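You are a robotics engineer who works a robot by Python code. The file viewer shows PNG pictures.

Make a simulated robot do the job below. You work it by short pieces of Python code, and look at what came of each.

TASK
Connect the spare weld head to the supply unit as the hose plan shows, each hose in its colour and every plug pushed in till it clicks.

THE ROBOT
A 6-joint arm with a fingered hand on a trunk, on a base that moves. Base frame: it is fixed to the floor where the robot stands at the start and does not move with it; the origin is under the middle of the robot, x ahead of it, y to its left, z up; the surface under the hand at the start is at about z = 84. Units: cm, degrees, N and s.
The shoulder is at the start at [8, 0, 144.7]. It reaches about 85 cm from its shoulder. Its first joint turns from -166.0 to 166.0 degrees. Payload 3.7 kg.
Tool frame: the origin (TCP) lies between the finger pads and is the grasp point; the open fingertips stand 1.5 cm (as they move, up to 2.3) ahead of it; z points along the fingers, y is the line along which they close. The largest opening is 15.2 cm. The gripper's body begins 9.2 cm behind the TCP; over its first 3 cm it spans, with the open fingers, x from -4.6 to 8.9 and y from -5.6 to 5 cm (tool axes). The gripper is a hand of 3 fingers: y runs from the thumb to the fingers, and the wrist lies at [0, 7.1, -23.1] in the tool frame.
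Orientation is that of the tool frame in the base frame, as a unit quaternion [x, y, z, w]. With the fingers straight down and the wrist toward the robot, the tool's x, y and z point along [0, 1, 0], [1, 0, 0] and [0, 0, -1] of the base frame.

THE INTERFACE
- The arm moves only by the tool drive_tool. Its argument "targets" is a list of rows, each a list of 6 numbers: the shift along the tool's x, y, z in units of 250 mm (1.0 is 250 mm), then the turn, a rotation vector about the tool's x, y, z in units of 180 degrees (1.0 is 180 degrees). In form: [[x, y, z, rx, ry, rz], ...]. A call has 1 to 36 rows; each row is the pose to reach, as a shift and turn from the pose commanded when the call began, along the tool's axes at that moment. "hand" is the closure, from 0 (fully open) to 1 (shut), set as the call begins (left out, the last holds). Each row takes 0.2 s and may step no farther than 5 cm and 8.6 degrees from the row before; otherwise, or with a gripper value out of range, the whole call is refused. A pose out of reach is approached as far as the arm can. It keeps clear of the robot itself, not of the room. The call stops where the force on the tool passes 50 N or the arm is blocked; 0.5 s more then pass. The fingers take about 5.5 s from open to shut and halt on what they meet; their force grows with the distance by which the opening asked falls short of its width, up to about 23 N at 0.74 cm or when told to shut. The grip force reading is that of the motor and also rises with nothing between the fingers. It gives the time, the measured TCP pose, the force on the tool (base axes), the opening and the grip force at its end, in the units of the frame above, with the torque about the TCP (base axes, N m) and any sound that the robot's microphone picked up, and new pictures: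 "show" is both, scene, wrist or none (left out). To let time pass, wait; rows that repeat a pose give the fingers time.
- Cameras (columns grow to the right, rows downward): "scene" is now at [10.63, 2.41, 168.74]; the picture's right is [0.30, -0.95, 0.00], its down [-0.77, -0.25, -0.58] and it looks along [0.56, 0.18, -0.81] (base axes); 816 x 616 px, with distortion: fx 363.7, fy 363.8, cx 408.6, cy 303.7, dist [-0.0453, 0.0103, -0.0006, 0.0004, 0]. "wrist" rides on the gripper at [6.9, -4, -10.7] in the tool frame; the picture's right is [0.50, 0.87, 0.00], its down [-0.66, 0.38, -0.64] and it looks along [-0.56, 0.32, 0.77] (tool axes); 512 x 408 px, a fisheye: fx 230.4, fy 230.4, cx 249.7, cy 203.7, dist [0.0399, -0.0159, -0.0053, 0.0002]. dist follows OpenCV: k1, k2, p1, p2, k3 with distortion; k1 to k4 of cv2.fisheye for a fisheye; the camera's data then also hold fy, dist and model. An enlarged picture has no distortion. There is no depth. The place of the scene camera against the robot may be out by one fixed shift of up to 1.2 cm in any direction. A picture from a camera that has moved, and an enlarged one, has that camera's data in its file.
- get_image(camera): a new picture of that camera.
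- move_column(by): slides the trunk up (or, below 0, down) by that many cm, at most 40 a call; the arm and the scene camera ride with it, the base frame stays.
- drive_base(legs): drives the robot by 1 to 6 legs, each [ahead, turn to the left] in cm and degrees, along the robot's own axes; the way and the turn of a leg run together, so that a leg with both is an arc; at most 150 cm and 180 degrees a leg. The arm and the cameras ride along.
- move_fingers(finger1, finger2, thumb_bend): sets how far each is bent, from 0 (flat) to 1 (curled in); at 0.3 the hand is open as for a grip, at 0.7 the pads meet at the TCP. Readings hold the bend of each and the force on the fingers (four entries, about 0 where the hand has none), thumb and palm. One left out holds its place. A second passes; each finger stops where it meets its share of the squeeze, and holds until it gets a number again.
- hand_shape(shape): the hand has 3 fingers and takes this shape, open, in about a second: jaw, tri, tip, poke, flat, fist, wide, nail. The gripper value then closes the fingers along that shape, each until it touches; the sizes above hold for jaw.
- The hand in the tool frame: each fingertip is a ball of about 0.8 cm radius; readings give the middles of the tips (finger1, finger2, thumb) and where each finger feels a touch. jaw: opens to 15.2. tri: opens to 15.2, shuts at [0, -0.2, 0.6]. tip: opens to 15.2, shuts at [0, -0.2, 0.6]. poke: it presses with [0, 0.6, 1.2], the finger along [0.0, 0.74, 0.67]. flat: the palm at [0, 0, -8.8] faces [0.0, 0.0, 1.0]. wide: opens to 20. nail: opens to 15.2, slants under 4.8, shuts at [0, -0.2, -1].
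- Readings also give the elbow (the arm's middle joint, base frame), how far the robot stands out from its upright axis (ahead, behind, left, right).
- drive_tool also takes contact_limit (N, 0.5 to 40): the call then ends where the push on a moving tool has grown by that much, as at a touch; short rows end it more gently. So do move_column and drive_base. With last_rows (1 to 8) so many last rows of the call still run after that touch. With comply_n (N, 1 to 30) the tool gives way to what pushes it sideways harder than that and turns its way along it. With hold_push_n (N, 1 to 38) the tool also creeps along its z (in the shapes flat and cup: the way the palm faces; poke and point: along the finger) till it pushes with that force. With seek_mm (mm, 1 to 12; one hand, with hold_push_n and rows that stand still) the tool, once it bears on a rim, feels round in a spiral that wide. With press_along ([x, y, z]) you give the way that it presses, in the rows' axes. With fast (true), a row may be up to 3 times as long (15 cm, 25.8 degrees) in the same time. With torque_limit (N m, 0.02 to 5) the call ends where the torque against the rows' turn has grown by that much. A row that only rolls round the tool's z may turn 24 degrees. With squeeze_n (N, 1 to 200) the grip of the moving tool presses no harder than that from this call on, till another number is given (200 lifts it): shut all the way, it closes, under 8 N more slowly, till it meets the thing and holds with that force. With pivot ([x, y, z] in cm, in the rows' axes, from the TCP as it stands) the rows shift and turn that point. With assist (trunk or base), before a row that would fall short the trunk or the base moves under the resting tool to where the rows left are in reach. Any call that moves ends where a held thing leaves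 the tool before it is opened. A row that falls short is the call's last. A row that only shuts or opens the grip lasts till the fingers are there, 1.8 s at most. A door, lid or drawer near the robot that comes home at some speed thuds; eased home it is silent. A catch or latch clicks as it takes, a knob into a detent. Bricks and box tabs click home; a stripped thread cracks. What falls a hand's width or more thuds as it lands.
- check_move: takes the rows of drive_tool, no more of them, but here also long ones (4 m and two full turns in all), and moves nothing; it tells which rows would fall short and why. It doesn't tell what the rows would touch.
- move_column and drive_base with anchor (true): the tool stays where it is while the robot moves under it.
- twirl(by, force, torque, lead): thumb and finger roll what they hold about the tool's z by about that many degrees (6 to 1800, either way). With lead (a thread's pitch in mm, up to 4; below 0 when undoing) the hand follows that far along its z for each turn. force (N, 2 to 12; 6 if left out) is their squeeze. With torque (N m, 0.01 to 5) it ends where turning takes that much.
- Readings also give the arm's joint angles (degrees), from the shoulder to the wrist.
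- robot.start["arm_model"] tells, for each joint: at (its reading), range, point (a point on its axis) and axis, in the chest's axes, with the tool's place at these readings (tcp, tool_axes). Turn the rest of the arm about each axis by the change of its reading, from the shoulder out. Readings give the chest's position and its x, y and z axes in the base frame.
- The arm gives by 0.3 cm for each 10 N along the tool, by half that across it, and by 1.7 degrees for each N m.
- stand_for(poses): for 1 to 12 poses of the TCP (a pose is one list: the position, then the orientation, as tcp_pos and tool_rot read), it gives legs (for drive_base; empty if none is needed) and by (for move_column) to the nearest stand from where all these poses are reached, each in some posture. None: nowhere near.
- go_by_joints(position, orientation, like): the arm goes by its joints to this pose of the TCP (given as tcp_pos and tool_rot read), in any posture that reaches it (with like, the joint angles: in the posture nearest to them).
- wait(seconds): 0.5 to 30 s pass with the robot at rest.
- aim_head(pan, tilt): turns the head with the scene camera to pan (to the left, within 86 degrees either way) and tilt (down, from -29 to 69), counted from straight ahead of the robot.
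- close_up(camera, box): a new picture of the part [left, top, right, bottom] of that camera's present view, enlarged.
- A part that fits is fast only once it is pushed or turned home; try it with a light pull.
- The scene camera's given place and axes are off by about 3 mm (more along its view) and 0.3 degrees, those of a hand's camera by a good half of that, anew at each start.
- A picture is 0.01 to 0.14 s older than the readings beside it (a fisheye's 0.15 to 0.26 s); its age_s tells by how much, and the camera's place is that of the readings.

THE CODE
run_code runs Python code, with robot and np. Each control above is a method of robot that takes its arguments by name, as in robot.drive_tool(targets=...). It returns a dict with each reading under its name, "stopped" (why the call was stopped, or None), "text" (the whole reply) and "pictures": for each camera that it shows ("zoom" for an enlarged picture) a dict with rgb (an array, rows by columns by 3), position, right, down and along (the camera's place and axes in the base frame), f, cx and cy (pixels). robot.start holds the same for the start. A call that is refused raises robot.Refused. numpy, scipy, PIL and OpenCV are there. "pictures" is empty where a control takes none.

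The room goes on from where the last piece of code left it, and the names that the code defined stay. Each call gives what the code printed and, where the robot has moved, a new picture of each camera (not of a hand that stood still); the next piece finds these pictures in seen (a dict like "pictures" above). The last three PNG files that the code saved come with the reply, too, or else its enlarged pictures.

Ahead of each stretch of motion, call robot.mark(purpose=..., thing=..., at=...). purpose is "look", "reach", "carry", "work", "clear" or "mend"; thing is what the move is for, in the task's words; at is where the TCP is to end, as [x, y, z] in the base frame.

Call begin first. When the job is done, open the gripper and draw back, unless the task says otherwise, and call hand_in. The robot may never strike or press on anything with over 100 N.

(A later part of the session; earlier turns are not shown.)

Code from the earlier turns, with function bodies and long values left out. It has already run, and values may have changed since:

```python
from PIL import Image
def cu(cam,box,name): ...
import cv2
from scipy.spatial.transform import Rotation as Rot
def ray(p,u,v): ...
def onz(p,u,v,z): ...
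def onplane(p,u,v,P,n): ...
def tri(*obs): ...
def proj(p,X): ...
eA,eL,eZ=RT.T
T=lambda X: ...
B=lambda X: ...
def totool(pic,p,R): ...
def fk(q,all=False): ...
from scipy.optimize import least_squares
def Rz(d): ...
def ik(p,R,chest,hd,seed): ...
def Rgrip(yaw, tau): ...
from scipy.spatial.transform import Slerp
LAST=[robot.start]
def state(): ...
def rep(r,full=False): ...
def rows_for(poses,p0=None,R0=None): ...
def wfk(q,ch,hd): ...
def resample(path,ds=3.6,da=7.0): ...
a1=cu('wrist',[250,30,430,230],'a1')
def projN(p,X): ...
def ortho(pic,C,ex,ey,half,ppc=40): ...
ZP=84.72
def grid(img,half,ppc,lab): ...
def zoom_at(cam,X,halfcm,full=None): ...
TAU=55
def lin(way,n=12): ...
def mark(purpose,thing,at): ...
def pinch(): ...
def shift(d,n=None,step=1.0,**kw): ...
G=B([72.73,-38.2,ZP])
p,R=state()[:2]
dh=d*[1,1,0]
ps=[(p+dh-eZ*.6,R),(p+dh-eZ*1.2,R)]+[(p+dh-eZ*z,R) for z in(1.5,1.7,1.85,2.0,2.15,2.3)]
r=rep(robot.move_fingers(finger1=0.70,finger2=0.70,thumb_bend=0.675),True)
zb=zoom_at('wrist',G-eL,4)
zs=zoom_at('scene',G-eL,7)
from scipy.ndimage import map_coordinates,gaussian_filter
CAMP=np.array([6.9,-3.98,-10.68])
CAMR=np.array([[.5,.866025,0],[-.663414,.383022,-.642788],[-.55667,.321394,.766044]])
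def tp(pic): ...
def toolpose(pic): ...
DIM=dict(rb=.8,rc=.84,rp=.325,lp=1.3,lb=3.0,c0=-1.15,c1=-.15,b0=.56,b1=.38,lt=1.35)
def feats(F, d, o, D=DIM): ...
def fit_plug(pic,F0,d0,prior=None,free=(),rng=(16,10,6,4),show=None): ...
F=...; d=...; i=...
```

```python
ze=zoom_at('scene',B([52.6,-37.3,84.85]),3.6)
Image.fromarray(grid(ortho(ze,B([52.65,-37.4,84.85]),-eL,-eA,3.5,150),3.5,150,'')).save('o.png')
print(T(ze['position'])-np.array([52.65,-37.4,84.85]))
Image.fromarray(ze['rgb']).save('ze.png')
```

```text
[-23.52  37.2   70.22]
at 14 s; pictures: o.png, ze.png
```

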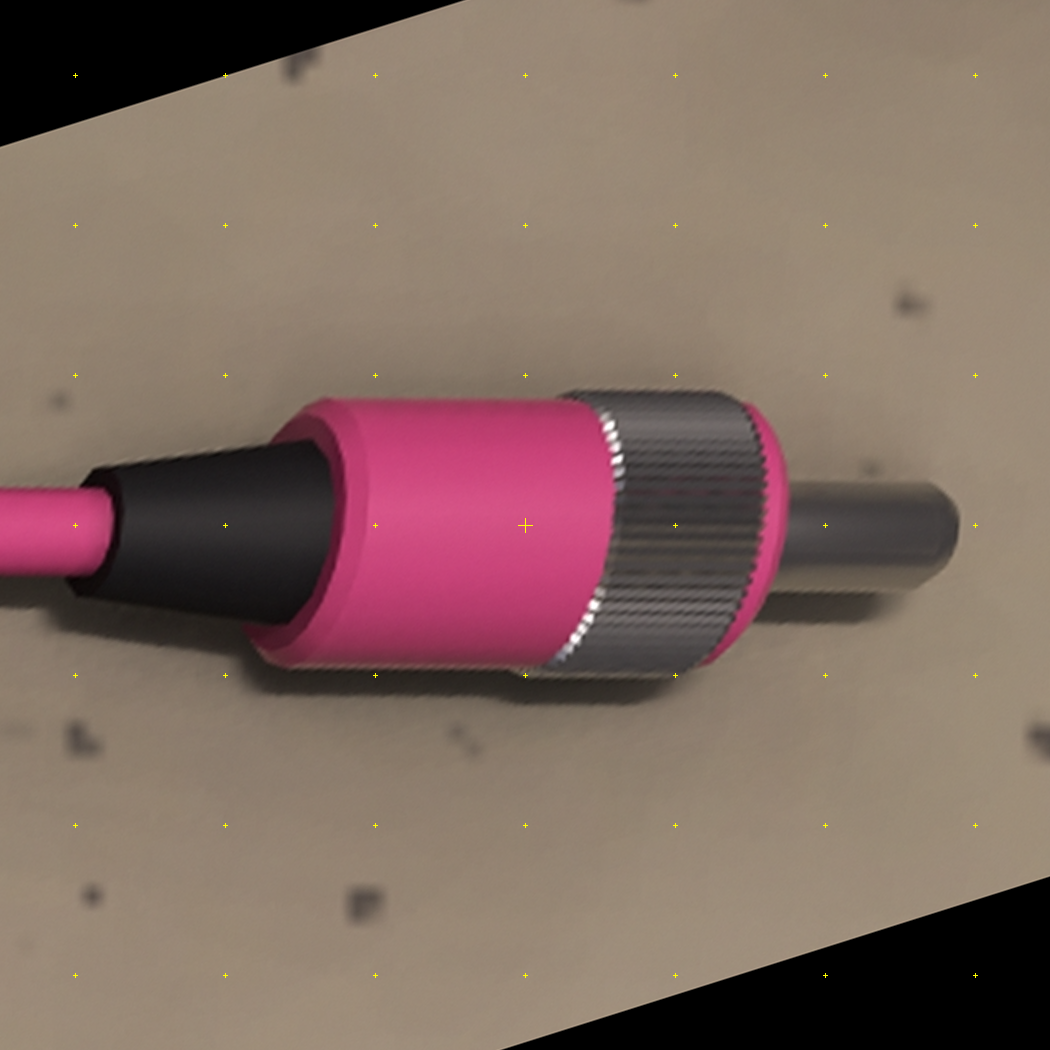

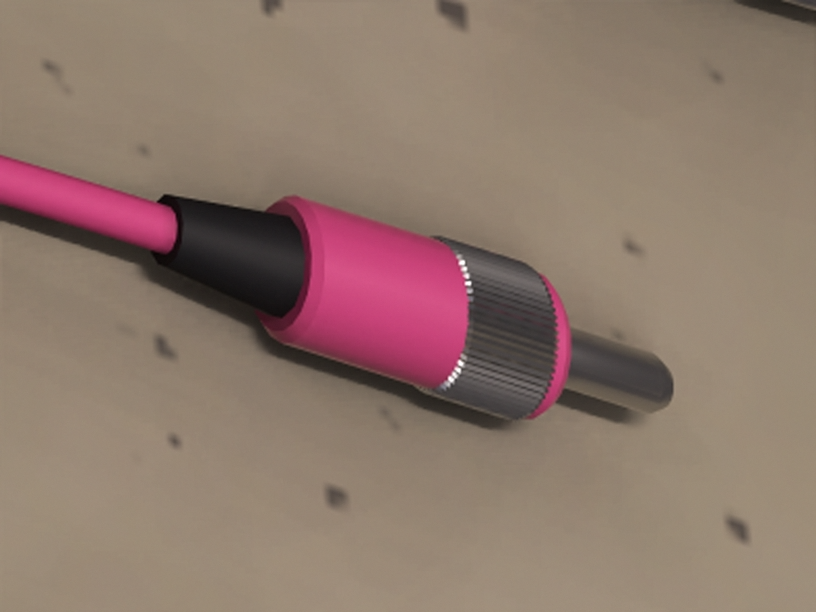

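```python
def feats(F,d,o):
    v=o-F;vp=v-d*(v@d);dist=np.linalg.norm(vp);e1=vp/dist;e2=np.cross(d,e1);out=[]
    def sil(r,s0,s1,n,tag):
        c=min(r/dist,.9)
        for sg in(1,-1):
            for s in np.linspace(s0,s1,n): out.append((F+d*s+r*(c*e1+sg*np.sqrt(1-c*c)*e2),d,tag))
    def circ(r,s,a,n,tag):
        for a in np.radians(np.linspace(-a,a,n)): out.append((F+d*s+r*(np.cos(a)*e1+np.sin(a)*e2),-np.sin(a)*e1+np.cos(a)*e2,tag))
    # tag: -1 colour inside, +1 colour outside, 0 brightness edge
    sil(.85,-2.8,-1.45,9,-1);circ(.85,-1.28,75,11,-1);circ(.595,-3,80,11,1);circ(.275,-4.3,80,7,-1)
    circ(.905,-.29,25,4,1);circ(.85,-.12,25,4,-1)
    sil(.35,.65,1.15,5,0);circ(.33,1.25,50,5,0)
    return out
HUE=dict(blue=222,green=125,pink=335,red=4)
def fit_plug(pic,col,F0,d0,prior=None,rng=(20,12,7,4),show=None):
    img=gaussian_filter(pic['rgb'].astype(float),(.8,.8,0));o=np.array(pic['position'])
    hsv=cv2.cvtColor((img/255).astype(np.float32),cv2.COLOR_RGB2HSV);mx=img.max(2);sat=(mx-img.min(2))/(mx+25)
    dh=np.abs((hsv[...,0]-HUE[col]+180)%360-180);cm=sat*np.clip((30-dh)/15,0,1)*120
    teal=((np.abs(hsv[...,0]-178)<22)&(sat>.16)).astype(float);lum=img.mean(2)
    d0=np.array(d0,float)/np.linalg.norm(d0);u1=np.cross(d0,[.6,.5,.62]);u1/=np.linalg.norm(u1);u2=np.cross(d0,u1)
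    def un(x):
        d=d0+x[3]*u1+x[4]*u2;return x[:3],d/np.linalg.norm(d)
    x=np.r_[F0,0,0]
    for R_ in rng:
        F,d=un(x);fs=feats(F,d,o);P=np.array([f[0] for f in fs]);Tn=np.array([f[1] for f in fs]);tag=np.array([f[2] for f in fs])
        uv=projN(pic,P);t=projN(pic,P+.01*Tn)-uv;t/=np.linalg.norm(t,axis=1)[:,None];n=np.c_[-t[:,1],t[:,0]]
        ax=projN(pic,F+np.outer((P-F)@d-1.0,d));n*=np.sign(np.sum(n*(uv-ax),1))[:,None]
        ss=np.arange(-R_,R_+.01,.25);pc=0;pl=0
        for w in(-1.5,0,1.5):
            Q=uv[:,None]+ss[None,:,None]*n[:,None]+w*t[:,None];co=[Q[...,1],Q[...,0]]
            pc=pc+map_coordinates(cm,co,order=1,mode='nearest')/3;pl=pl+map_coordinates(lum,co,order=1,mode='nearest')/3
        gc=gaussian_filter(pc,(0,2),order=(0,1))*4*tag[:,None];gl=np.abs(gaussian_filter(pl,(0,2),order=(0,1))*4)
        g=np.where(tag[:,None]==0,gl,gc)
        j=np.argmax(np.minimum(g,8+.3*g)*np.exp(-(ss/(R_*1.2))**2)[None],1);gm=g[np.arange(len(j)),j];tg=uv+ss[j][:,None]*n
        ok=(gm>2)&(np.abs(ss[j])<R_-.3)
        for ins in(tg-3*n,uv-3*n): ok&=map_coordinates(teal,[ins[:,1],ins[:,0]],order=0,cval=1)<.5
        if R_>10: ok&=tag!=0
        def res(x):
            F,d=un(x);P=np.array([f[0] for f in feats(F,d,o)]);r=np.sum((projN(pic,P)-tg)*n,1)[ok]
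            return np.r_[r,np.repeat(prior(F,d),10)] if prior else r
        s=least_squares(res,x,loss='cauchy',f_scale=max(.7,R_/5));x=s.x
    F,d=un(x);r=s.fun[:ok.sum()]
    if show:
        sc=1.5 if pic['rgb'].shape[1]<600 else 1
        im=cv2.resize(pic['rgb'],None,fx=sc,fy=sc,interpolation=cv2.INTER_CUBIC)
        for (u,v),k in zip(projN(pic,[f[0] for f in feats(F,d,o)]),ok): cv2.circle(im,(int(round((u+.5)*sc-.5)),int(round((v+.5)*sc-.5))),2,(255,255,0) if k else (255,255,255),-1)
        Image.fromarray(im).save(show)
    return F,d,dict(n=int(ok.sum()),inl=int((np.abs(r)<1).sum()),med=round(float(np.median(np.abs(r))),2))
ta=np.radians(TAU);fT=np.array([0,-np.cos(ta),np.sin(ta)]);uT=np.array([0,-np.sin(ta),-np.cos(ta)]);xT=np.array([1.,0,0])
GT=np.array([fT,xT,uT])
F,d,i=fit_plug(zb,'blue',B([72.85,-40.7,84.85]),-eL,show='f.png');print(T(F),T(d),i)
p,R=toolpose(zb);print('tcp',T(p));Ft=R.T@(F-p);dt=R.T@d
print('in hand (fwd,x,up)',GT@Ft,GT@dt,'tips',[GT@np.array(t) for t in LAST[0]['fingertips']])
F,d,i=fit_plug(a1,'pink',B([58.9,-43.2,84.8]),-eL,show='f2.png');print(T(F),T(d),i)
```

```text
[ 72.99 -40.87  84.76] [-0.01 -1.    0.01] {'n': 61, 'inl': 54, 'med': 0.29}
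tcp [ 72.87 -38.33  86.24]
in hand (fwd,x,up) [ 2.55 -0.05 -1.49] [1.   0.04 0.01] tips [array([ 0.48,  1.32, -1.28]), array([ 0.44, -1.41, -1.27]), array([1.23, 0.02, 0.81])]
[ 58.77 -43.18  84.59] [ 0.01 -1.    0.02] {'n': 70, 'inl': 57, 'med': 0.31}
at 14 s; pictures: f.png, f2.png
```

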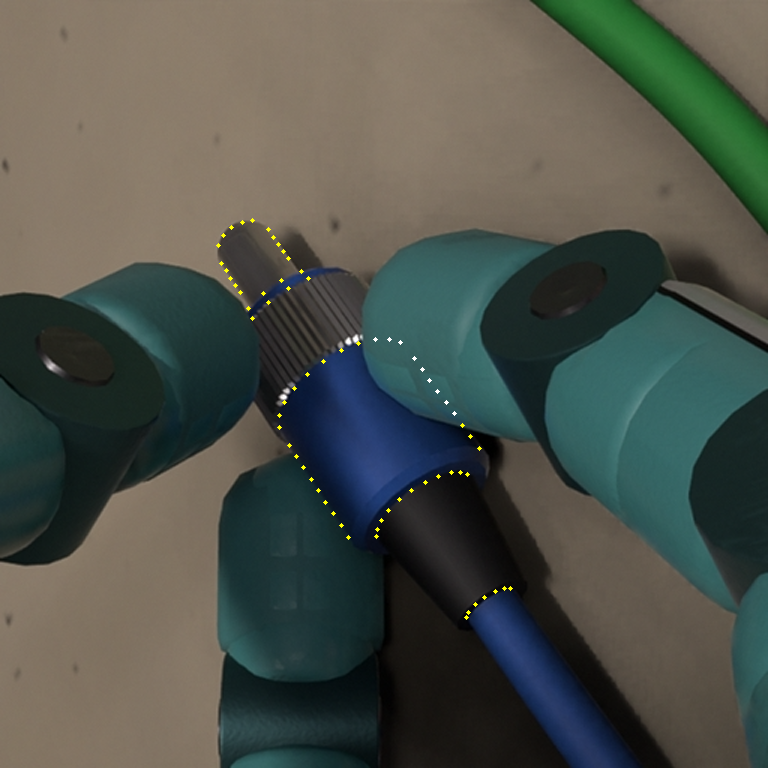

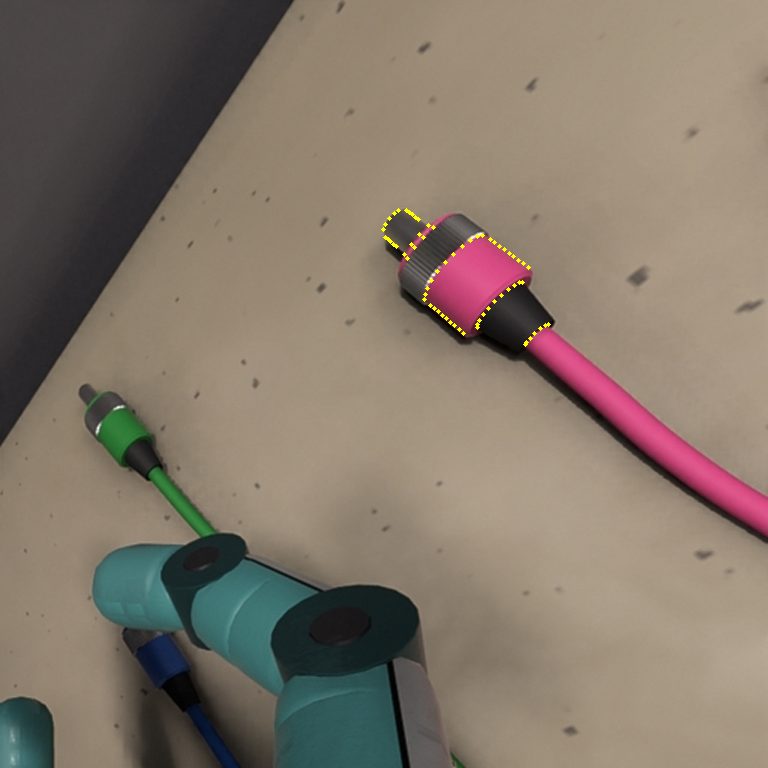

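```python
def inhand(col,F0=None,d0=None,show='f.png',prior=None):
    z=robot.close_up(camera='wrist',box=[180,105,330,255])['pictures']['zoom']
    F,d,i=fit_plug(tp(z),col,Ft if F0 is None else F0,dt if d0 is None else d0,show=show,prior=prior)
    g=GT@d;print('in hand F',GT@F,'yaw %.1f pitch %.1f'%(np.degrees(np.arctan2(g[1],g[0])),np.degrees(np.arcsin(g[2]))),i)
    return F,d,z
def tips(): print('tips',[GT@np.array(t) for t in LAST[0]['fingertips']])
r=rep(robot.move_fingers(finger1=0.76,finger2=0.76,thumb_bend=0.71));tips()
Ft,dt,zb=inhand('blue')
```

```text
t 14.9 stop None tcpT [ 72.82 -38.37  86.28] F [-0.11  1.07  2.7 ] ff [7.8, 8.0, 0.0, 0.0, 0.4, 0.0] bend [0.64, 0.64, 0.71] {'mean force': [-0.02, 0.69, 2.81], 'touch': [[0.81, 0.75, 0.91], [-0.82, 0.78, 0.95], [0.04, 0.01, 1.01]]}
tips [array([ 0.37,  1.36, -1.18]), array([ 0.39, -1.36, -1.22]), array([ 0.82, -0.13,  0.38])]
in hand F [ 2.59 -0.06 -1.5 ] yaw 2.6 pitch 0.8 {'n': 51, 'inl': 43, 'med': 0.26}
at 15 s; pictures: scene, wrist, f.png
```

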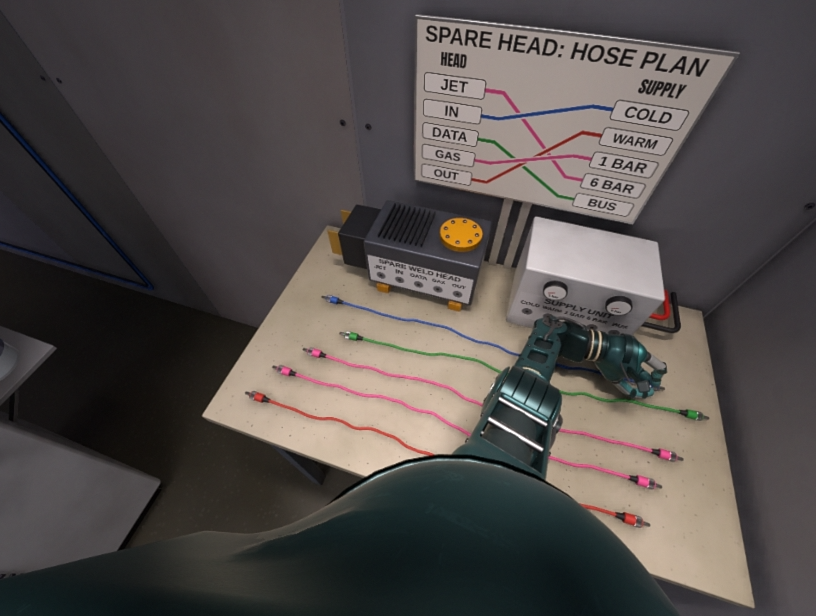

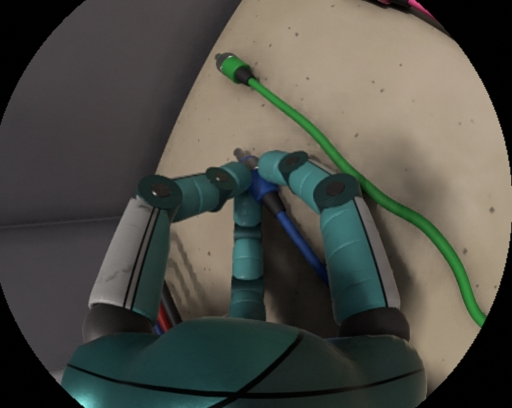

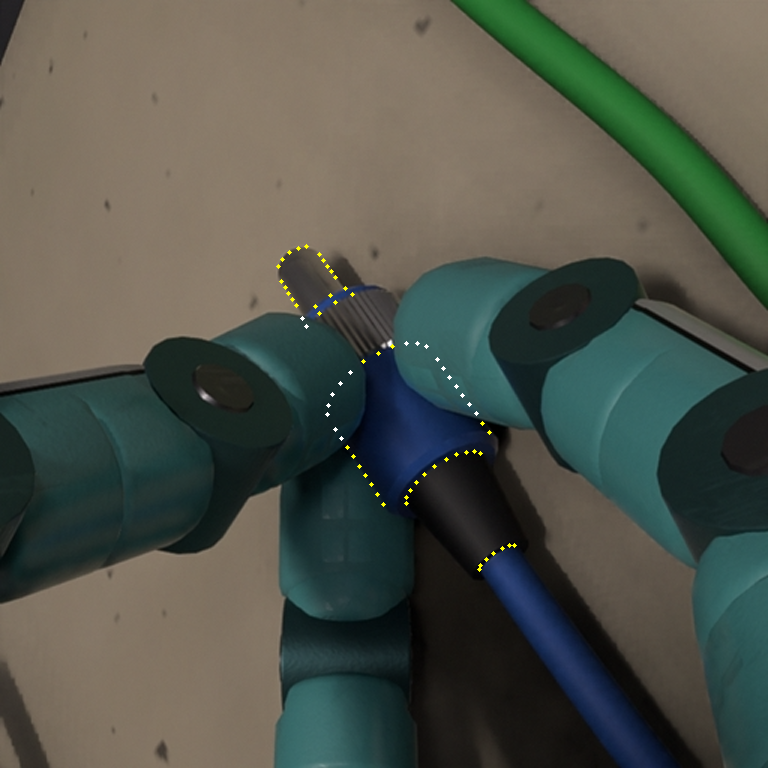

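```python
SOCK={n:np.array([79.8,l,89.92]) for n,l in dict(JET=22.5,IN=17.95,DATA=13.37,GAS=8.8,OUT=4.2,COLD=-11.39,WARM=-15.97,B1=-20.55,B6=-25.13,BUS=-29.71).items()}
def pos_ik(p,w,ch,hd,seed):
    def f(x): return wfk(np.r_[x[0],x[1],0,x[2],w],ch,hd)[0]-p
    s=least_squares(f,np.clip(seed[[0,1,3]],[-160,-60,11],[160,120,146]),bounds=([-164,-66,10],[164,124,147]));x=s.x
    return np.r_[x[0],x[1],0,x[2],w]
def bez(P,s):
    P=[np.array(x,float) for x in P]
    while len(P)>1: P=[a+(b-a)*s for a,b in zip(P[:-1],P[1:])]
    return P[0]
def swing(p1,R1,ctrl,fam,s0=.08,s1=.95,N=50):
    p,R,q,ch,hd=state();hd=np.degrees(np.arctan2(LAST[0]['chest axes'][0][1],LAST[0]['chest axes'][0][0]))
    P=[p]+list(ctrl)+[p1];ss=np.linspace(0,1,N+1)
    s0=ss[np.argmin(abs(ss-s0))];s1=ss[np.argmin(abs(ss-s1))]
    qa,ea=ik(bez(P,s0),R,ch,hd,q)
    c=[ik(bez(P,s1),R1,ch,hd,[0,20,0,80,95*fam,j,85*fam]) for j in(25,-60)]
    qb,eb=min(c,key=lambda t:t[1]+(5 if t[0][4]*fam<0 else 0))
    path=[];qs=[];qq=qa
    for s in ss:
        x=bez(P,s)
        if s<=s0: path.append((x,R))
        elif s>=s1: path.append((x,R1))
        else:
            u=(s-s0)/(s1-s0);u=.5*u+.5*u*u*(3-2*u);qq=pos_ik(x,qa[4:]+(qb[4:]-qa[4:])*u,ch,hd,qq);path.append((x,wfk(qq,ch,hd)[1]));qs.append(qq)
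    print('q',np.round(qa),round(ea,2),'->',np.round(qb),round(eb,2),'min elbow z %.1f'%min(wfk(k,ch,hd)[2][3][2] for k in qs))
    return path
def report(ps):
    for p,R in ps:
        w=T(p+R@[0,7.1,-23.1]);f=T(R@fT);print(T(p),'wrist',w,'cam',T(p+R@CAMP),'yaw %.0f pitch %.0f roll %.0f'%(np.degrees(np.arctan2(f[1],f[0])),np.degrees(np.arcsin(f[2])),np.degrees(np.arcsin(R[2,0]))))
def Rins(dt,roll=0):
    l=-xT-dt*(-xT@dt);l/=np.linalg.norm(l);u=np.cross(dt,l)
    return Rot.from_rotvec(eA*np.radians(roll)).as_matrix()@np.c_[eA,eL,eZ]@np.c_[dt,l,u].T
R1=Rins(dt);p1=B(SOCK['COLD'])-eA*2.5-R1@(Ft+1.3*dt);p=state()[0]
ps=resample(swing(p1,R1,[p+eZ*7,p1-eA*7+eZ*2-eL*4],-1));report(ps)
print(robot.check_move(targets=rows_for(ps))['text'])
```

```text
q [  15.   37.    0.   37. -100.  -76.  -72.] 0.0 -> [  25.   -7.    0.  111. -107.   29.  -69.] 0.0 min elbow z 96.7
[ 72.69 -37.92  87.88] wrist [ 72.04 -14.91  95.26] cam [ 65.56 -31.62  97.21] yaw -88 pitch 0 roll -0
[ 72.55 -37.34  88.63] wrist [ 69.91 -14.3   95.42] cam [ 64.18 -31.3   97.06] yaw -85 pitch 1 roll -6
[ 72.3  -36.34  89.45] wrist [ 67.2  -13.54  95.6 ] cam [ 62.83 -30.95  97.12] yaw -81 pitch 3 roll -10
[ 71.99 -35.02  90.2 ] wrist [ 64.24 -12.8   95.71] cam [ 61.66 -30.55  97.33] yaw -75 pitch 4 roll -13
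[ 71.66 -33.47  90.81] wrist [ 61.33 -12.2   95.8 ] cam [ 60.72 -30.11  97.64] yaw -68 pitch 6 roll -14
[ 71.32 -31.79  91.31] wrist [ 58.59 -11.77  95.91] cam [ 60.03 -29.61  98.03] yaw -62 pitch 6 roll -14
[ 71.01 -30.    91.72] wrist [ 56.07 -11.51  96.08] cam [ 59.56 -29.03  98.47] yaw -55 pitch 7 roll -13
[ 70.72 -28.13  92.03] wrist [ 53.83 -11.39  96.33] cam [ 59.33 -28.35  98.94] yaw -48 pitch 7 roll -12
[ 70.47 -26.18  92.27] wrist [ 51.88 -11.38  96.66] cam [ 59.31 -27.56  99.42] yaw -42 pitch 7 roll -10
[ 70.28 -24.17  92.44] wrist [ 50.24 -11.47  97.05] cam [ 59.52 -26.66  99.88] yaw -35 pitch 7 roll -9
[ 70.17 -22.12  92.53] wrist [ 48.97 -11.65  97.5 ] cam [ 59.95 -25.65 100.31] yaw -28 pitch 6 roll -7
[ 70.17 -20.05  92.56] wrist [ 48.08 -11.9   97.97] cam [ 60.62 -24.54 100.69] yaw -22 pitch 5 roll -5
[ 70.32 -17.99  92.5 ] wrist [ 47.62 -12.22  98.44] cam [ 61.56 -23.34 101.  ] yaw -15 pitch 4 roll -4
[ 70.67 -15.97  92.36] wrist [ 47.64 -12.61  98.89] cam [ 62.8  -22.07 101.23] yaw -9 pitch 2 roll -2
[ 71.34 -14.02  92.12] wrist [ 48.28 -13.07  99.3 ] cam [ 64.46 -20.75 101.33] yaw -3 pitch 1 roll -1
[ 72.4  -12.4   91.77] wrist [ 49.54 -13.42  99.52] cam [ 66.38 -19.58 101.24] yaw 3 pitch -1 roll -0
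[ 73.44 -11.57  91.45] wrist [ 50.57 -12.59  99.21] cam [ 67.42 -18.74 100.93] yaw 3 pitch -1 roll -0
every row is in reach
fingertips at the last pose, as now bent (base frame): [[74.4, 7.8, 90.1], [73.5, 10.4, 90.1], [74.4, 9.3, 91.6]]
at 15 s; pictures: scene, wrist
```

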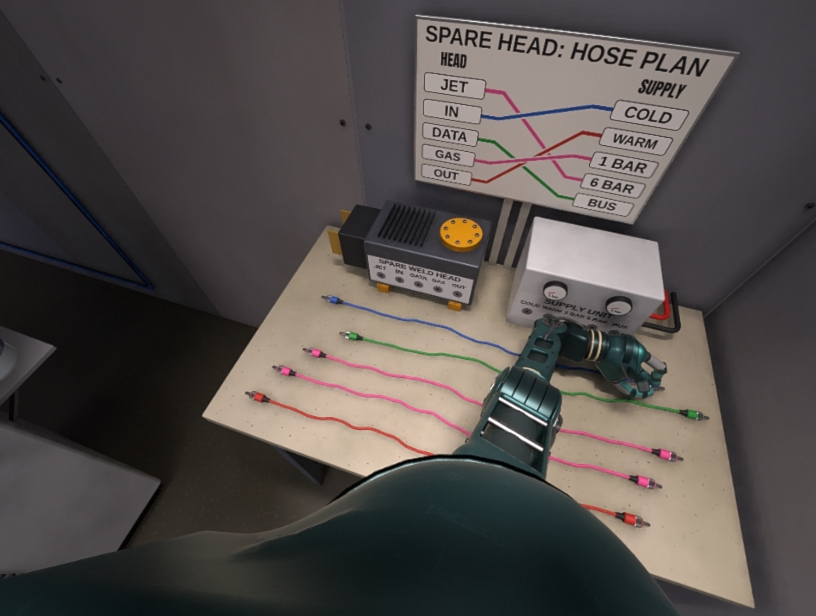

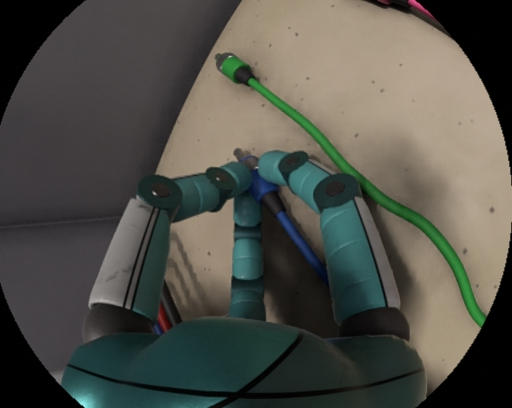

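```python
ps=resample(swing(p1,R1,[p+eZ*7,p1-eA*7+eZ*2-eL*4],-1),ds=2.4,da=5.5)
mark('carry','blue hose plug to COLD',p1)
r=rep(robot.drive_tool(targets=rows_for(ps)));tips();print(r['joint angles'])
Ft,dt,zb=inhand('blue')
```

```text
q [  15.   37.    0.   37. -100.  -76.  -72.] 0.0 -> [  25.   -7.    0.  111. -107.   29.  -69.] 0.0 min elbow z 96.7
t 19.5 stop None tcpT [ 73.38 -11.65  91.3 ] F [ 0.15  0.16 -0.4 ] ff [6.8, 6.7, 0.1, 0.0, 0.1, 0.0] bend [0.64, 0.64, 0.71] {'touch': [[0.82, 0.78, 1.0], [-0.8, 0.77, 1.02], None], "joints allow a turn about the tool's z of": [10.0, -30.0]}
tips [array([ 0.37,  1.36, -1.18]), array([ 0.39, -1.36, -1.22]), array([ 0.66, -0.03,  0.23])]
[22.9, -6.5, 0.0, 109.3, -106.2, 26.8, -69.5]
in hand F [ 2.49 -0.01 -1.43] yaw 1.8 pitch -0.0 {'n': 49, 'inl': 36, 'med': 0.36}
at 20 s; pictures: scene, wrist, f.png
```

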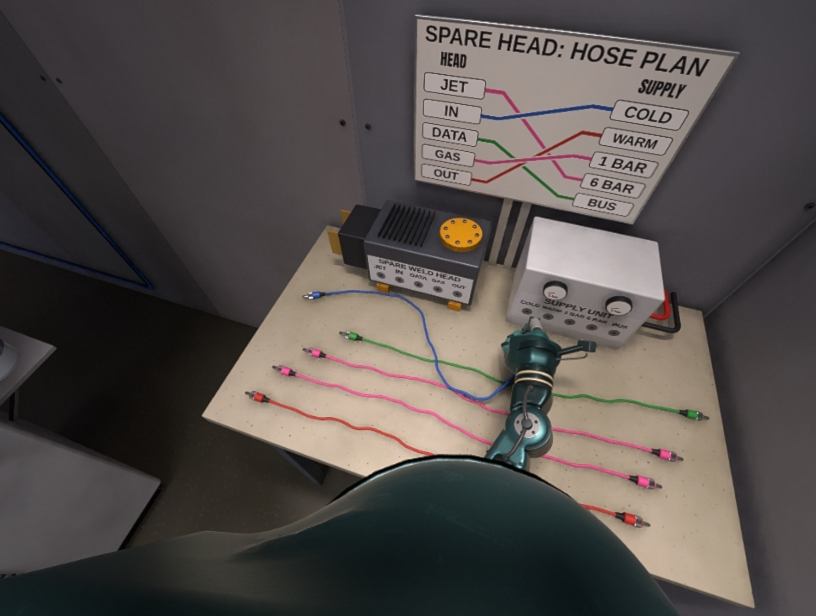

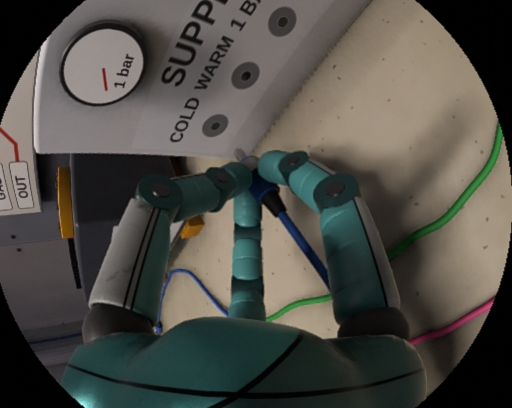

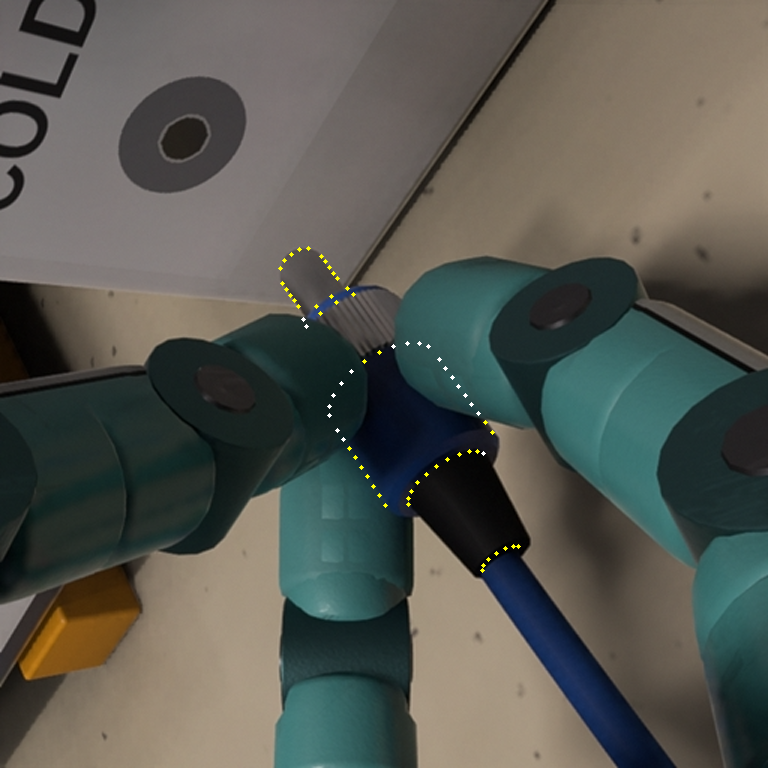

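```python
def find_socket(pic,C,rad=1.12):
    ppc=60;o=ortho(pic,C,-eL,-eZ,2.2,ppc);g=gaussian_filter(o.astype(float).mean(2),1);n=o.shape[0]
    yy,xx=np.mgrid[-90:91,-90:91];rr=np.hypot(xx,yy)/ppc
    k=((rr>rad+.03)&(rr<rad+.3))*1.;k/=k.sum();k2=((rr<rad-.03)&(rr>rad-.4))*1.;k-=k2/k2.sum()
    sc=cv2.filter2D(np.log(g+5),-1,k,borderType=cv2.BORDER_REPLICATE);m=int(n/2-.95*ppc);sc=sc[m:-m,m:-m]
    cy,cx=np.array(np.unravel_index(sc.argmax(),sc.shape))+m;x=np.array([cx,cy,rad*ppc],float)
    for w in(9,4):
        a=np.linspace(0,2*np.pi,90,endpoint=False);ss=np.arange(-w,w,.2)+x[2]
        pr=map_coordinates(g,[x[1]+np.outer(np.sin(a),ss),x[0]+np.outer(np.cos(a),ss)],order=1,mode='nearest')
        gr=gaussian_filter(pr,(0,3),order=(0,1));j=gr.argmax(1);P=x[:2]+ss[j][:,None]*np.c_[np.cos(a),np.sin(a)]
        s=least_squares(lambda x:np.linalg.norm(P-x[:2],axis=1)-x[2],x,loss='cauchy',f_scale=.7);x=s.x
    cv2.circle(o,(int(x[0]*16),int(x[1]*16)),int(x[2]*16),(255,255,0),1,cv2.LINE_AA,4);cv2.circle(o,(int(x[0]*16),int(x[1]*16)),int(.35*ppc*16),(0,255,255),1,cv2.LINE_AA,4)
    return C-eL*(x[0]-n/2)/ppc-eZ*(x[1]-n/2)/ppc,x[2]/ppc,(np.abs(s.fun)<1).mean(),o
def sockets(names,cam='wrist',show='s.png'):
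    full=robot.get_image(camera=cam)['pictures'][cam];out={};ims=[]
    for n in names:
        z=zoom_at(cam,B(SOCK[n]),2.6,full);X,rad,q,o=find_socket(z,B(SOCK[n]));ims.append(o);out[n]=(X,rad,z)
        print(cam,n,T(X),'r %.3f q %.2f'%(rad,q))
    if show: Image.fromarray(np.hstack(ims)).save(show)
    return out
sw=sockets(['COLD','WARM','B1']);ssc=sockets(list(SOCK),'scene',None)
p,R=toolpose(zb);print('tcp',T(p),'cam',T(zb['position']),'tip',T(p+R@(Ft+1.3*dt)),T(R@dt))
```

```text
wrist COLD [ 79.8  -11.56  90.46] r 1.075 q 1.00
wrist WARM [ 79.8  -16.    90.44] r 1.079 q 1.00
wrist B1 [ 79.8  -20.45  90.41] r 1.082 q 1.00
scene JET [79.8  22.52 90.02] r 1.111 q 1.00
scene IN [79.8  17.95 90.01] r 1.113 q 1.00
scene DATA [79.8  13.38 89.99] r 1.115 q 1.00
scene GAS [79.8   8.8  89.99] r 1.115 q 0.99
scene OUT [79.8   4.22 89.97] r 1.116 q 1.00
scene COLD [ 79.8  -11.36  89.94] r 1.119 q 1.00
scene WARM [ 79.8  -15.97  89.92] r 1.120 q 1.00
scene B1 [ 79.8  -20.57  89.91] r 1.121 q 1.00
scene B6 [ 79.8  -25.19  89.9 ] r 1.122 q 1.00
scene BUS [ 79.8  -29.81  89.89] r 1.122 q 0.98
tcp [ 73.3  -11.64  91.3 ] cam [ 67.3  -18.9  100.72] tip [ 77.07 -11.48  89.82] [ 1.    0.02 -0.01]
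at 20 s; pictures: s.png
```

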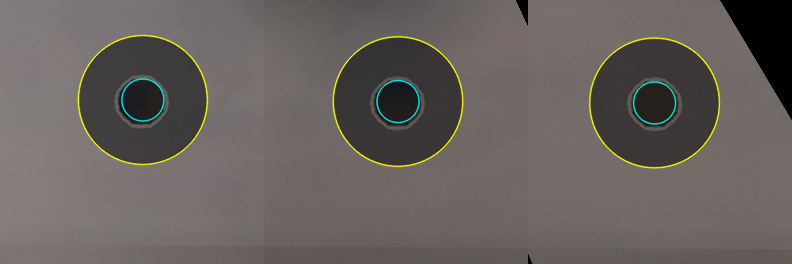

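```python
RS=1.122;XP=-0.08
def pinprior(F,d): 
    g=GT@F;gd=GT@d;return np.array([(g[1]+gd[1]/gd[0]*(0.4-g[0])-XP)*25])
def measure(col,name,others=()):
    global Ft,dt,zb
    Ft,dt,zb=inhand(col,prior=pinprior)
    p,R=toolpose(zb);o=np.array(zb['position']);sw=sockets([name]+list(others))
    k=RS/np.mean([v[1] for v in sw.values()])
    S=o+(sw[name][0]-o)*k;tip=p+R@(Ft+1.3*dt)
    print('socket',T(S),'tip',T(tip),'to go',T(S-tip),'dir',T(R@dt)*57.3)
    return p,R,S,tip
def lineup(p,R,S,gap,roll=0,n=3):
    R1=Rins(dt,roll);tt=Ft+1.3*dt;t0=p+R@tt;t1=S-eA*gap;sl=Slerp([0,1],Rot.from_matrix([R,R1]));ps=[]
    da=eA*((t1-t0)@eA);dl=t1-t0-da
    for i in range(1,n+1):
        s=i/n;u=min(1,s*1.5);Ri=sl(u).as_matrix();ps.append((t0+da*np.sin(s*np.pi/2)+dl*u-Ri@tt,Ri))
    return ps
for n in SOCK: SOCK[n]+= [0.45,0.08,0.13]
p,R,S,tip=measure('blue','COLD',['WARM','B1'])
mark('work','blue hose plug into COLD',S-R@Ft)
r=rep(robot.drive_tool(targets=rows_for(lineup(p,R,S,.5,n=4),p,R),contact_limit=3))
p,R,S,tip=measure('blue','COLD',['WARM','B1'])
```

```text
in hand F [ 2.52 -0.02 -1.46] yaw 1.7 pitch -0.0 {'n': 50, 'inl': 43, 'med': 0.3}
wrist COLD [ 80.25 -11.3   90.1 ] r 1.111 q 1.00
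wrist WARM [ 80.25 -15.89  90.06] r 1.118 q 1.00
wrist B1 [ 80.25 -20.51  90.04] r 1.123 q 1.00
socket [ 80.3  -11.27  90.06] tip [ 77.09 -11.48  89.8 ] to go [3.21 0.2  0.25] dir [57.28  1.11 -0.73]
t 21.3 stop None tcpT [ 76.05 -11.24  91.53] F [-0.85 -0.8  -0.5 ] ff [6.7, 6.7, 0.1, 0.0, 0.2, 0.0] bend [0.64, 0.64, 0.71] {'touch': [[0.85, 0.74, 1.08], [-0.79, 0.78, 1.02], None], "joints allow a turn about the tool's z of": [10.0, -40.0]}
in hand F [ 2.52 -0.03 -1.47] yaw 1.5 pitch -0.4 {'n': 50, 'inl': 35, 'med': 0.52}
wrist COLD [ 80.25 -11.55  90.34] r 1.099 q 0.94
wrist WARM [ 80.25 -16.09  90.32] r 1.102 q 1.00
wrist B1 [ 80.25 -20.64  90.28] r 1.108 q 1.00
socket [ 80.43 -11.43  90.16] tip [ 79.75 -11.29  90.11] to go [ 0.68 -0.14  0.04] dir [57.3   0.3  -0.47]
at 21 s; pictures: scene, wrist, f.png, s.png
```

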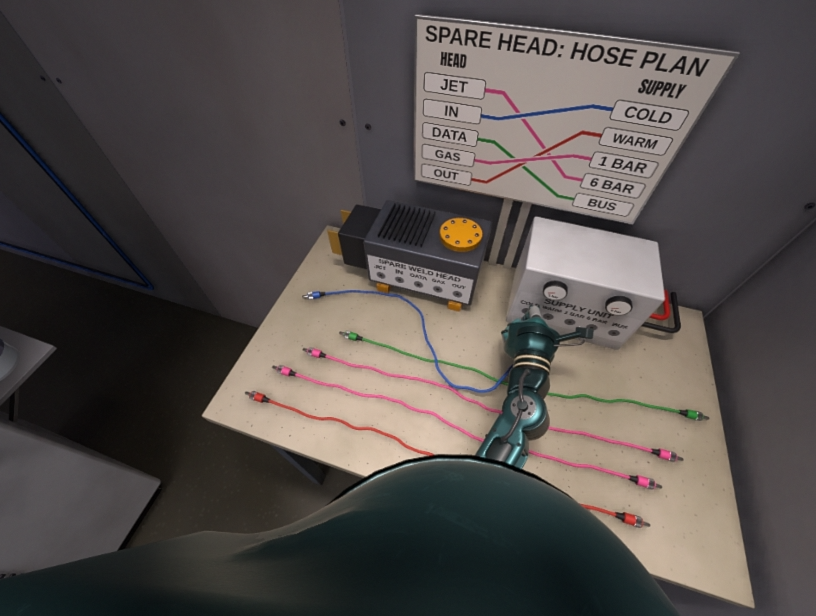

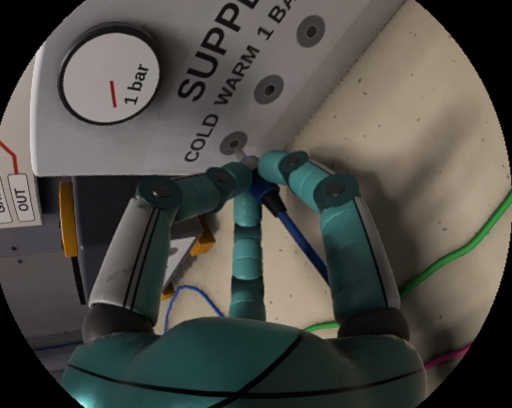

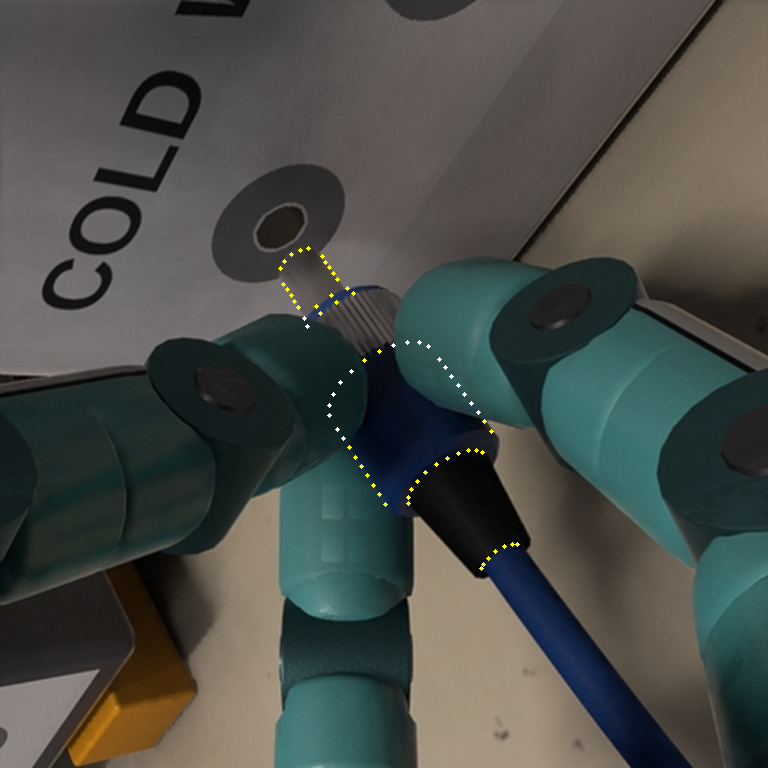

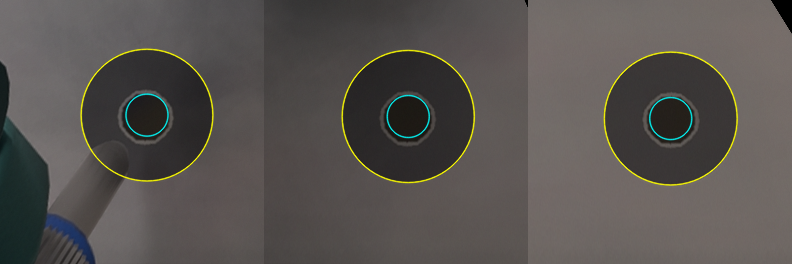

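```python
def feed(p,R,S,tip,depth,limit,step=.2,**kw):
    e=S-tip;a=e@eA;lat=e-eA*a;tot=a+depth;n=int(np.ceil(tot/step))
    ps=[(p+lat*min(1,(i+1)/2+.2)+eA*tot*(i+1)/n,R) for i in range(n)]
    return rep(robot.drive_tool(targets=rows_for(ps,p,R),contact_limit=limit,**kw))
r=feed(p,R,S,tip,.6,3);tips()
p,R,S,tip=measure('blue','COLD',['WARM','B1'])
```

```text
t 23.4 stop stopped in row 7: the force on the tool changed by as much as was asked; the commanded pose now lies on the row's line, as far along as the tool got tcpT [ 76.89 -11.44  91.59] F [ 0.03  0.1  -1.  ] ff [6.4, 6.9, 0.0, 0.1, 0.0, 0.0] bend [0.64, 0.64, 0.71] {'touch': [[0.83, 0.73, 1.04], [-0.85, 0.8, 1.01], None], "joints allow a turn about the tool's z of": [10.0, -40.0], 'stopped in row 7': "the force on the tool changed by as much as was asked; the commanded pose now lies on the row's line, as far along as the tool got"}
tips [array([ 0.37,  1.36, -1.18]), array([ 0.39, -1.36, -1.22]), array([ 0.66, -0.03,  0.23])]
in hand F [ 2.48 -0.09 -1.57] yaw -0.1 pitch -3.1 {'n': 45, 'inl': 32, 'med': 0.52}
wrist COLD [ 80.25 -11.32  90.1 ] r 1.119 q 0.72
wrist WARM [ 80.25 -15.92  90.07] r 1.122 q 1.00
wrist B1 [ 80.25 -20.56  90.03] r 1.128 q 1.00
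socket [ 80.24 -11.32  90.11] tip [ 80.72 -11.23  89.96] to go [-0.48 -0.09  0.16] dir [57.18  1.87 -3.29]
at 23 s; pictures: scene, wrist, f.png, s.png
```

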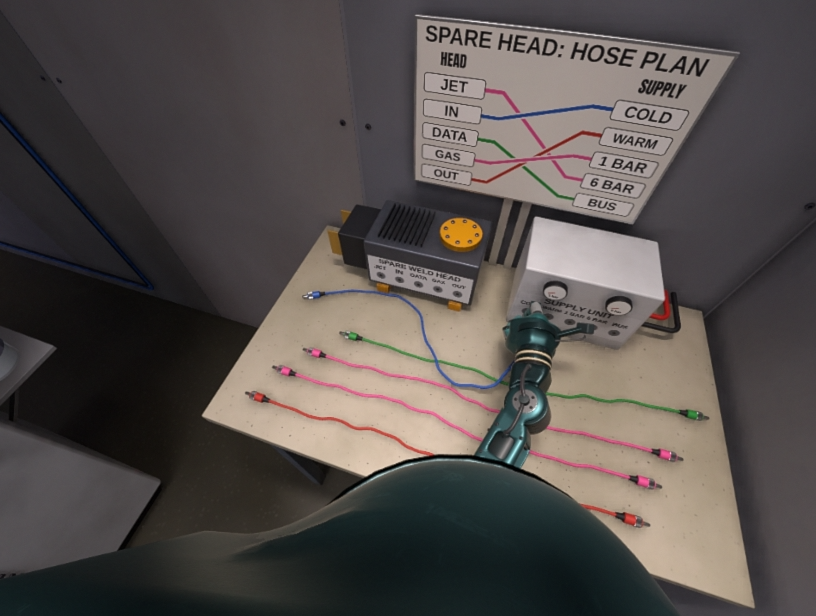

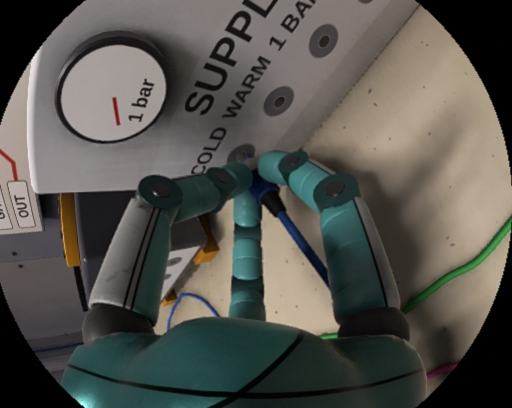

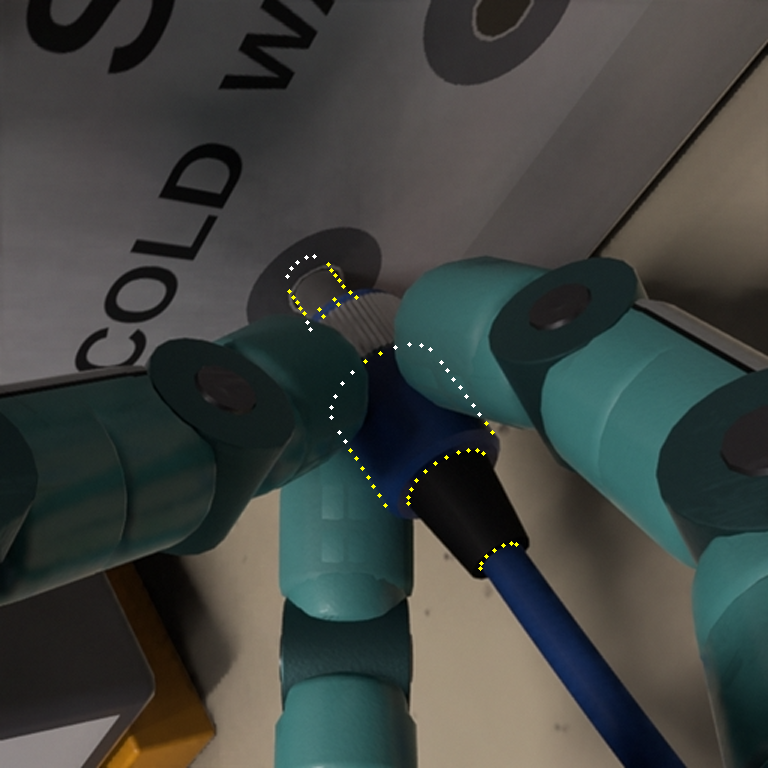

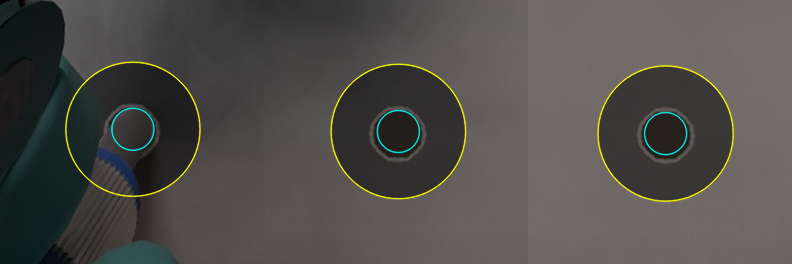

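```python
def press(lat,tot,limit,step=.15,**kw):
    p,R=state()[:2];n=int(np.ceil(abs(tot)/step))
    ps=[(p+lat*min(1,(i+1)/2)+eA*tot*(i+1)/n,R) for i in range(n)]
    return rep(robot.drive_tool(targets=rows_for(ps,p,R),contact_limit=limit,**kw))
r=press(eL*.08-eZ*.15,1.35,15);tips();print(r['text'][-300:])
p,R,S,tip=measure('blue','COLD',['WARM','B1'])
```

```text
t 25.6 stop None tcpT [ 78.06 -11.38  91.37] F [-6.07 -0.86 -0.2 ] ff [6.7, 6.6, 0.0, 0.1, 0.2, 0.1] bend [0.64, 0.64, 0.71] {'touch': [[0.83, 0.79, 1.04], [-0.94, 0.81, 1.04], None], "joints allow a turn about the tool's z of": [0.0, -40.0]}
tips [array([ 0.37,  1.36, -1.18]), array([ 0.39, -1.36, -1.22]), array([ 0.66, -0.03,  0.23])]
ol's z of: [0.0, -40.0]
trunk travel left (down, up): [-67.0, 17.0]
robot x, y, heading: [18.55, 2.77, 16.1]
stands out: [61.4, 26.8, 30.4, 30.4]
chest position: [18.39, 2.55, 131.02]
chest axes: [[0.9617, 0.2742, 0.0005], [-0.2742, 0.9617, -0.0001], [-0.0005, 0.0, 1.0]]
head pan, tilt: [17.6, 54.2]
in hand F [ 2.03 -0.04 -1.5 ] yaw 1.5 pitch -0.9 {'n': 42, 'inl': 29, 'med': 0.44}
wrist COLD [ 80.25 -11.47  90.18] r 1.109 q 0.49
wrist WARM [ 80.25 -16.02  90.13] r 1.110 q 1.00
wrist B1 [ 80.25 -20.59  90.09] r 1.116 q 1.00
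socket [ 80.33 -11.4   90.09] tip [ 81.37 -11.41  89.82] to go [-1.04  0.01  0.27] dir [57.29  0.15 -1.17]
at 26 s; pictures: scene, wrist, f.png, s.png
```

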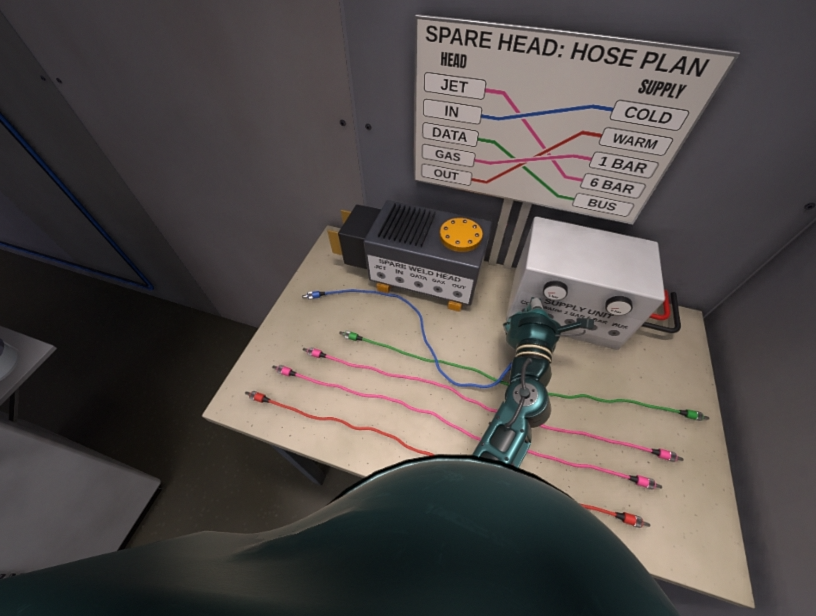

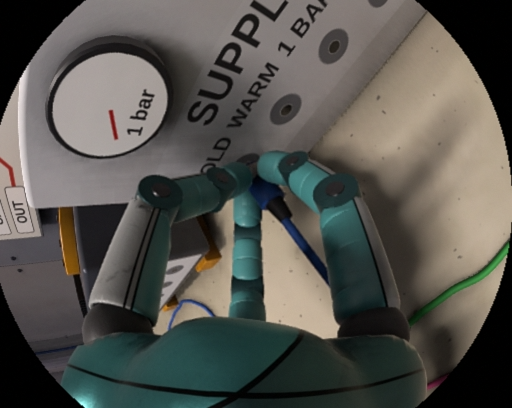

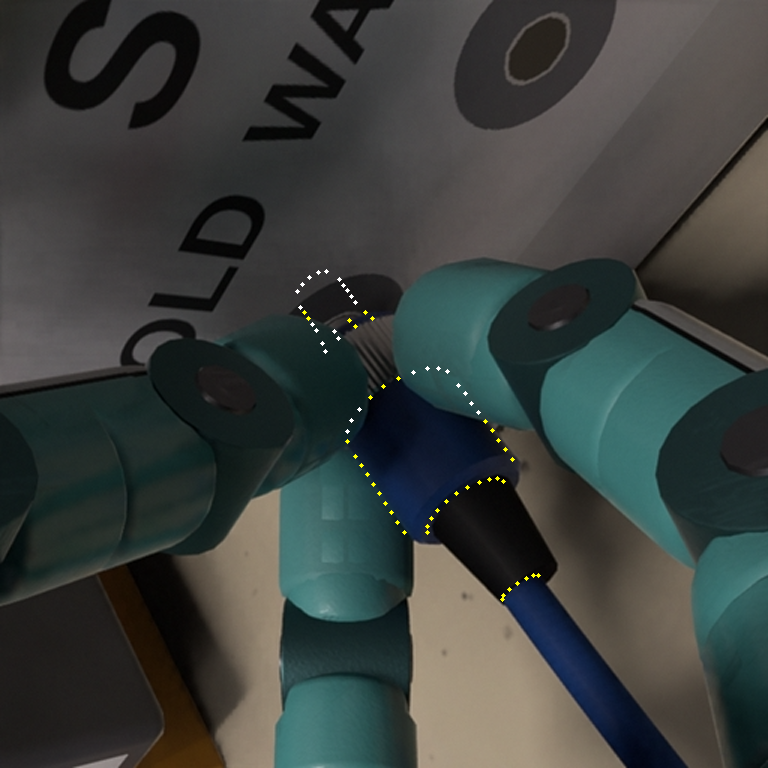

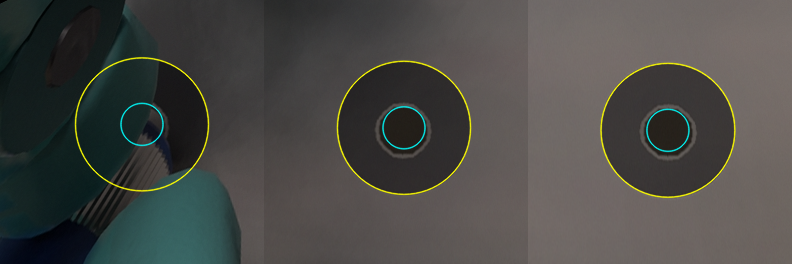

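```python
r=rep(robot.move_fingers(finger1=0.635,finger2=0.635,thumb_bend=0.68));tips()
p,R=state()[:2]
r=rep(robot.drive_tool(targets=rows_for([(p-eA*.7-eZ*.1,R),(p-eA*1.6-eZ*.3,R),(p-eA*2.15-eZ*.4,R)])))
Ft,dt,zb=inhand('blue',F0=Ft+fT*2+uT*.4)
```

```text
t 26.9 stop None tcpT [ 78.06 -11.42  91.32] F [-6.    0.47 -2.  ] ff [0.2, 0.6, 0.0, 0.1, 6.5, 0.1] bend [0.63, 0.63, 0.69] {'mean force': [-3.45, -0.94, -0.34], 'touch': [None, [-0.92, 0.91, 1.06], [0.53, -1.31, 1.64]]}
tips [array([ 0.29,  1.62, -1.29]), array([ 0.31, -1.63, -1.37]), array([1.23, 0.03, 0.58])]
t 28.0 stop None tcpT [ 76.21 -11.42  91.04] F [-0.34 -0.11 -0.2 ] ff [0.9, 0.7, 0.0, 0.0, 0.0, 0.0] bend [0.64, 0.63, 0.68] {'touch': [[0.7, 0.74, 1.14], [-0.91, 0.84, 1.28], None], "joints allow a turn about the tool's z of": [10.0, -40.0]}
in hand F [ 3.78 -0.05 -1.28] yaw 2.1 pitch 2.2 {'n': 43, 'inl': 33, 'med': 0.26}
at 28 s; pictures: scene, wrist, f.png
```

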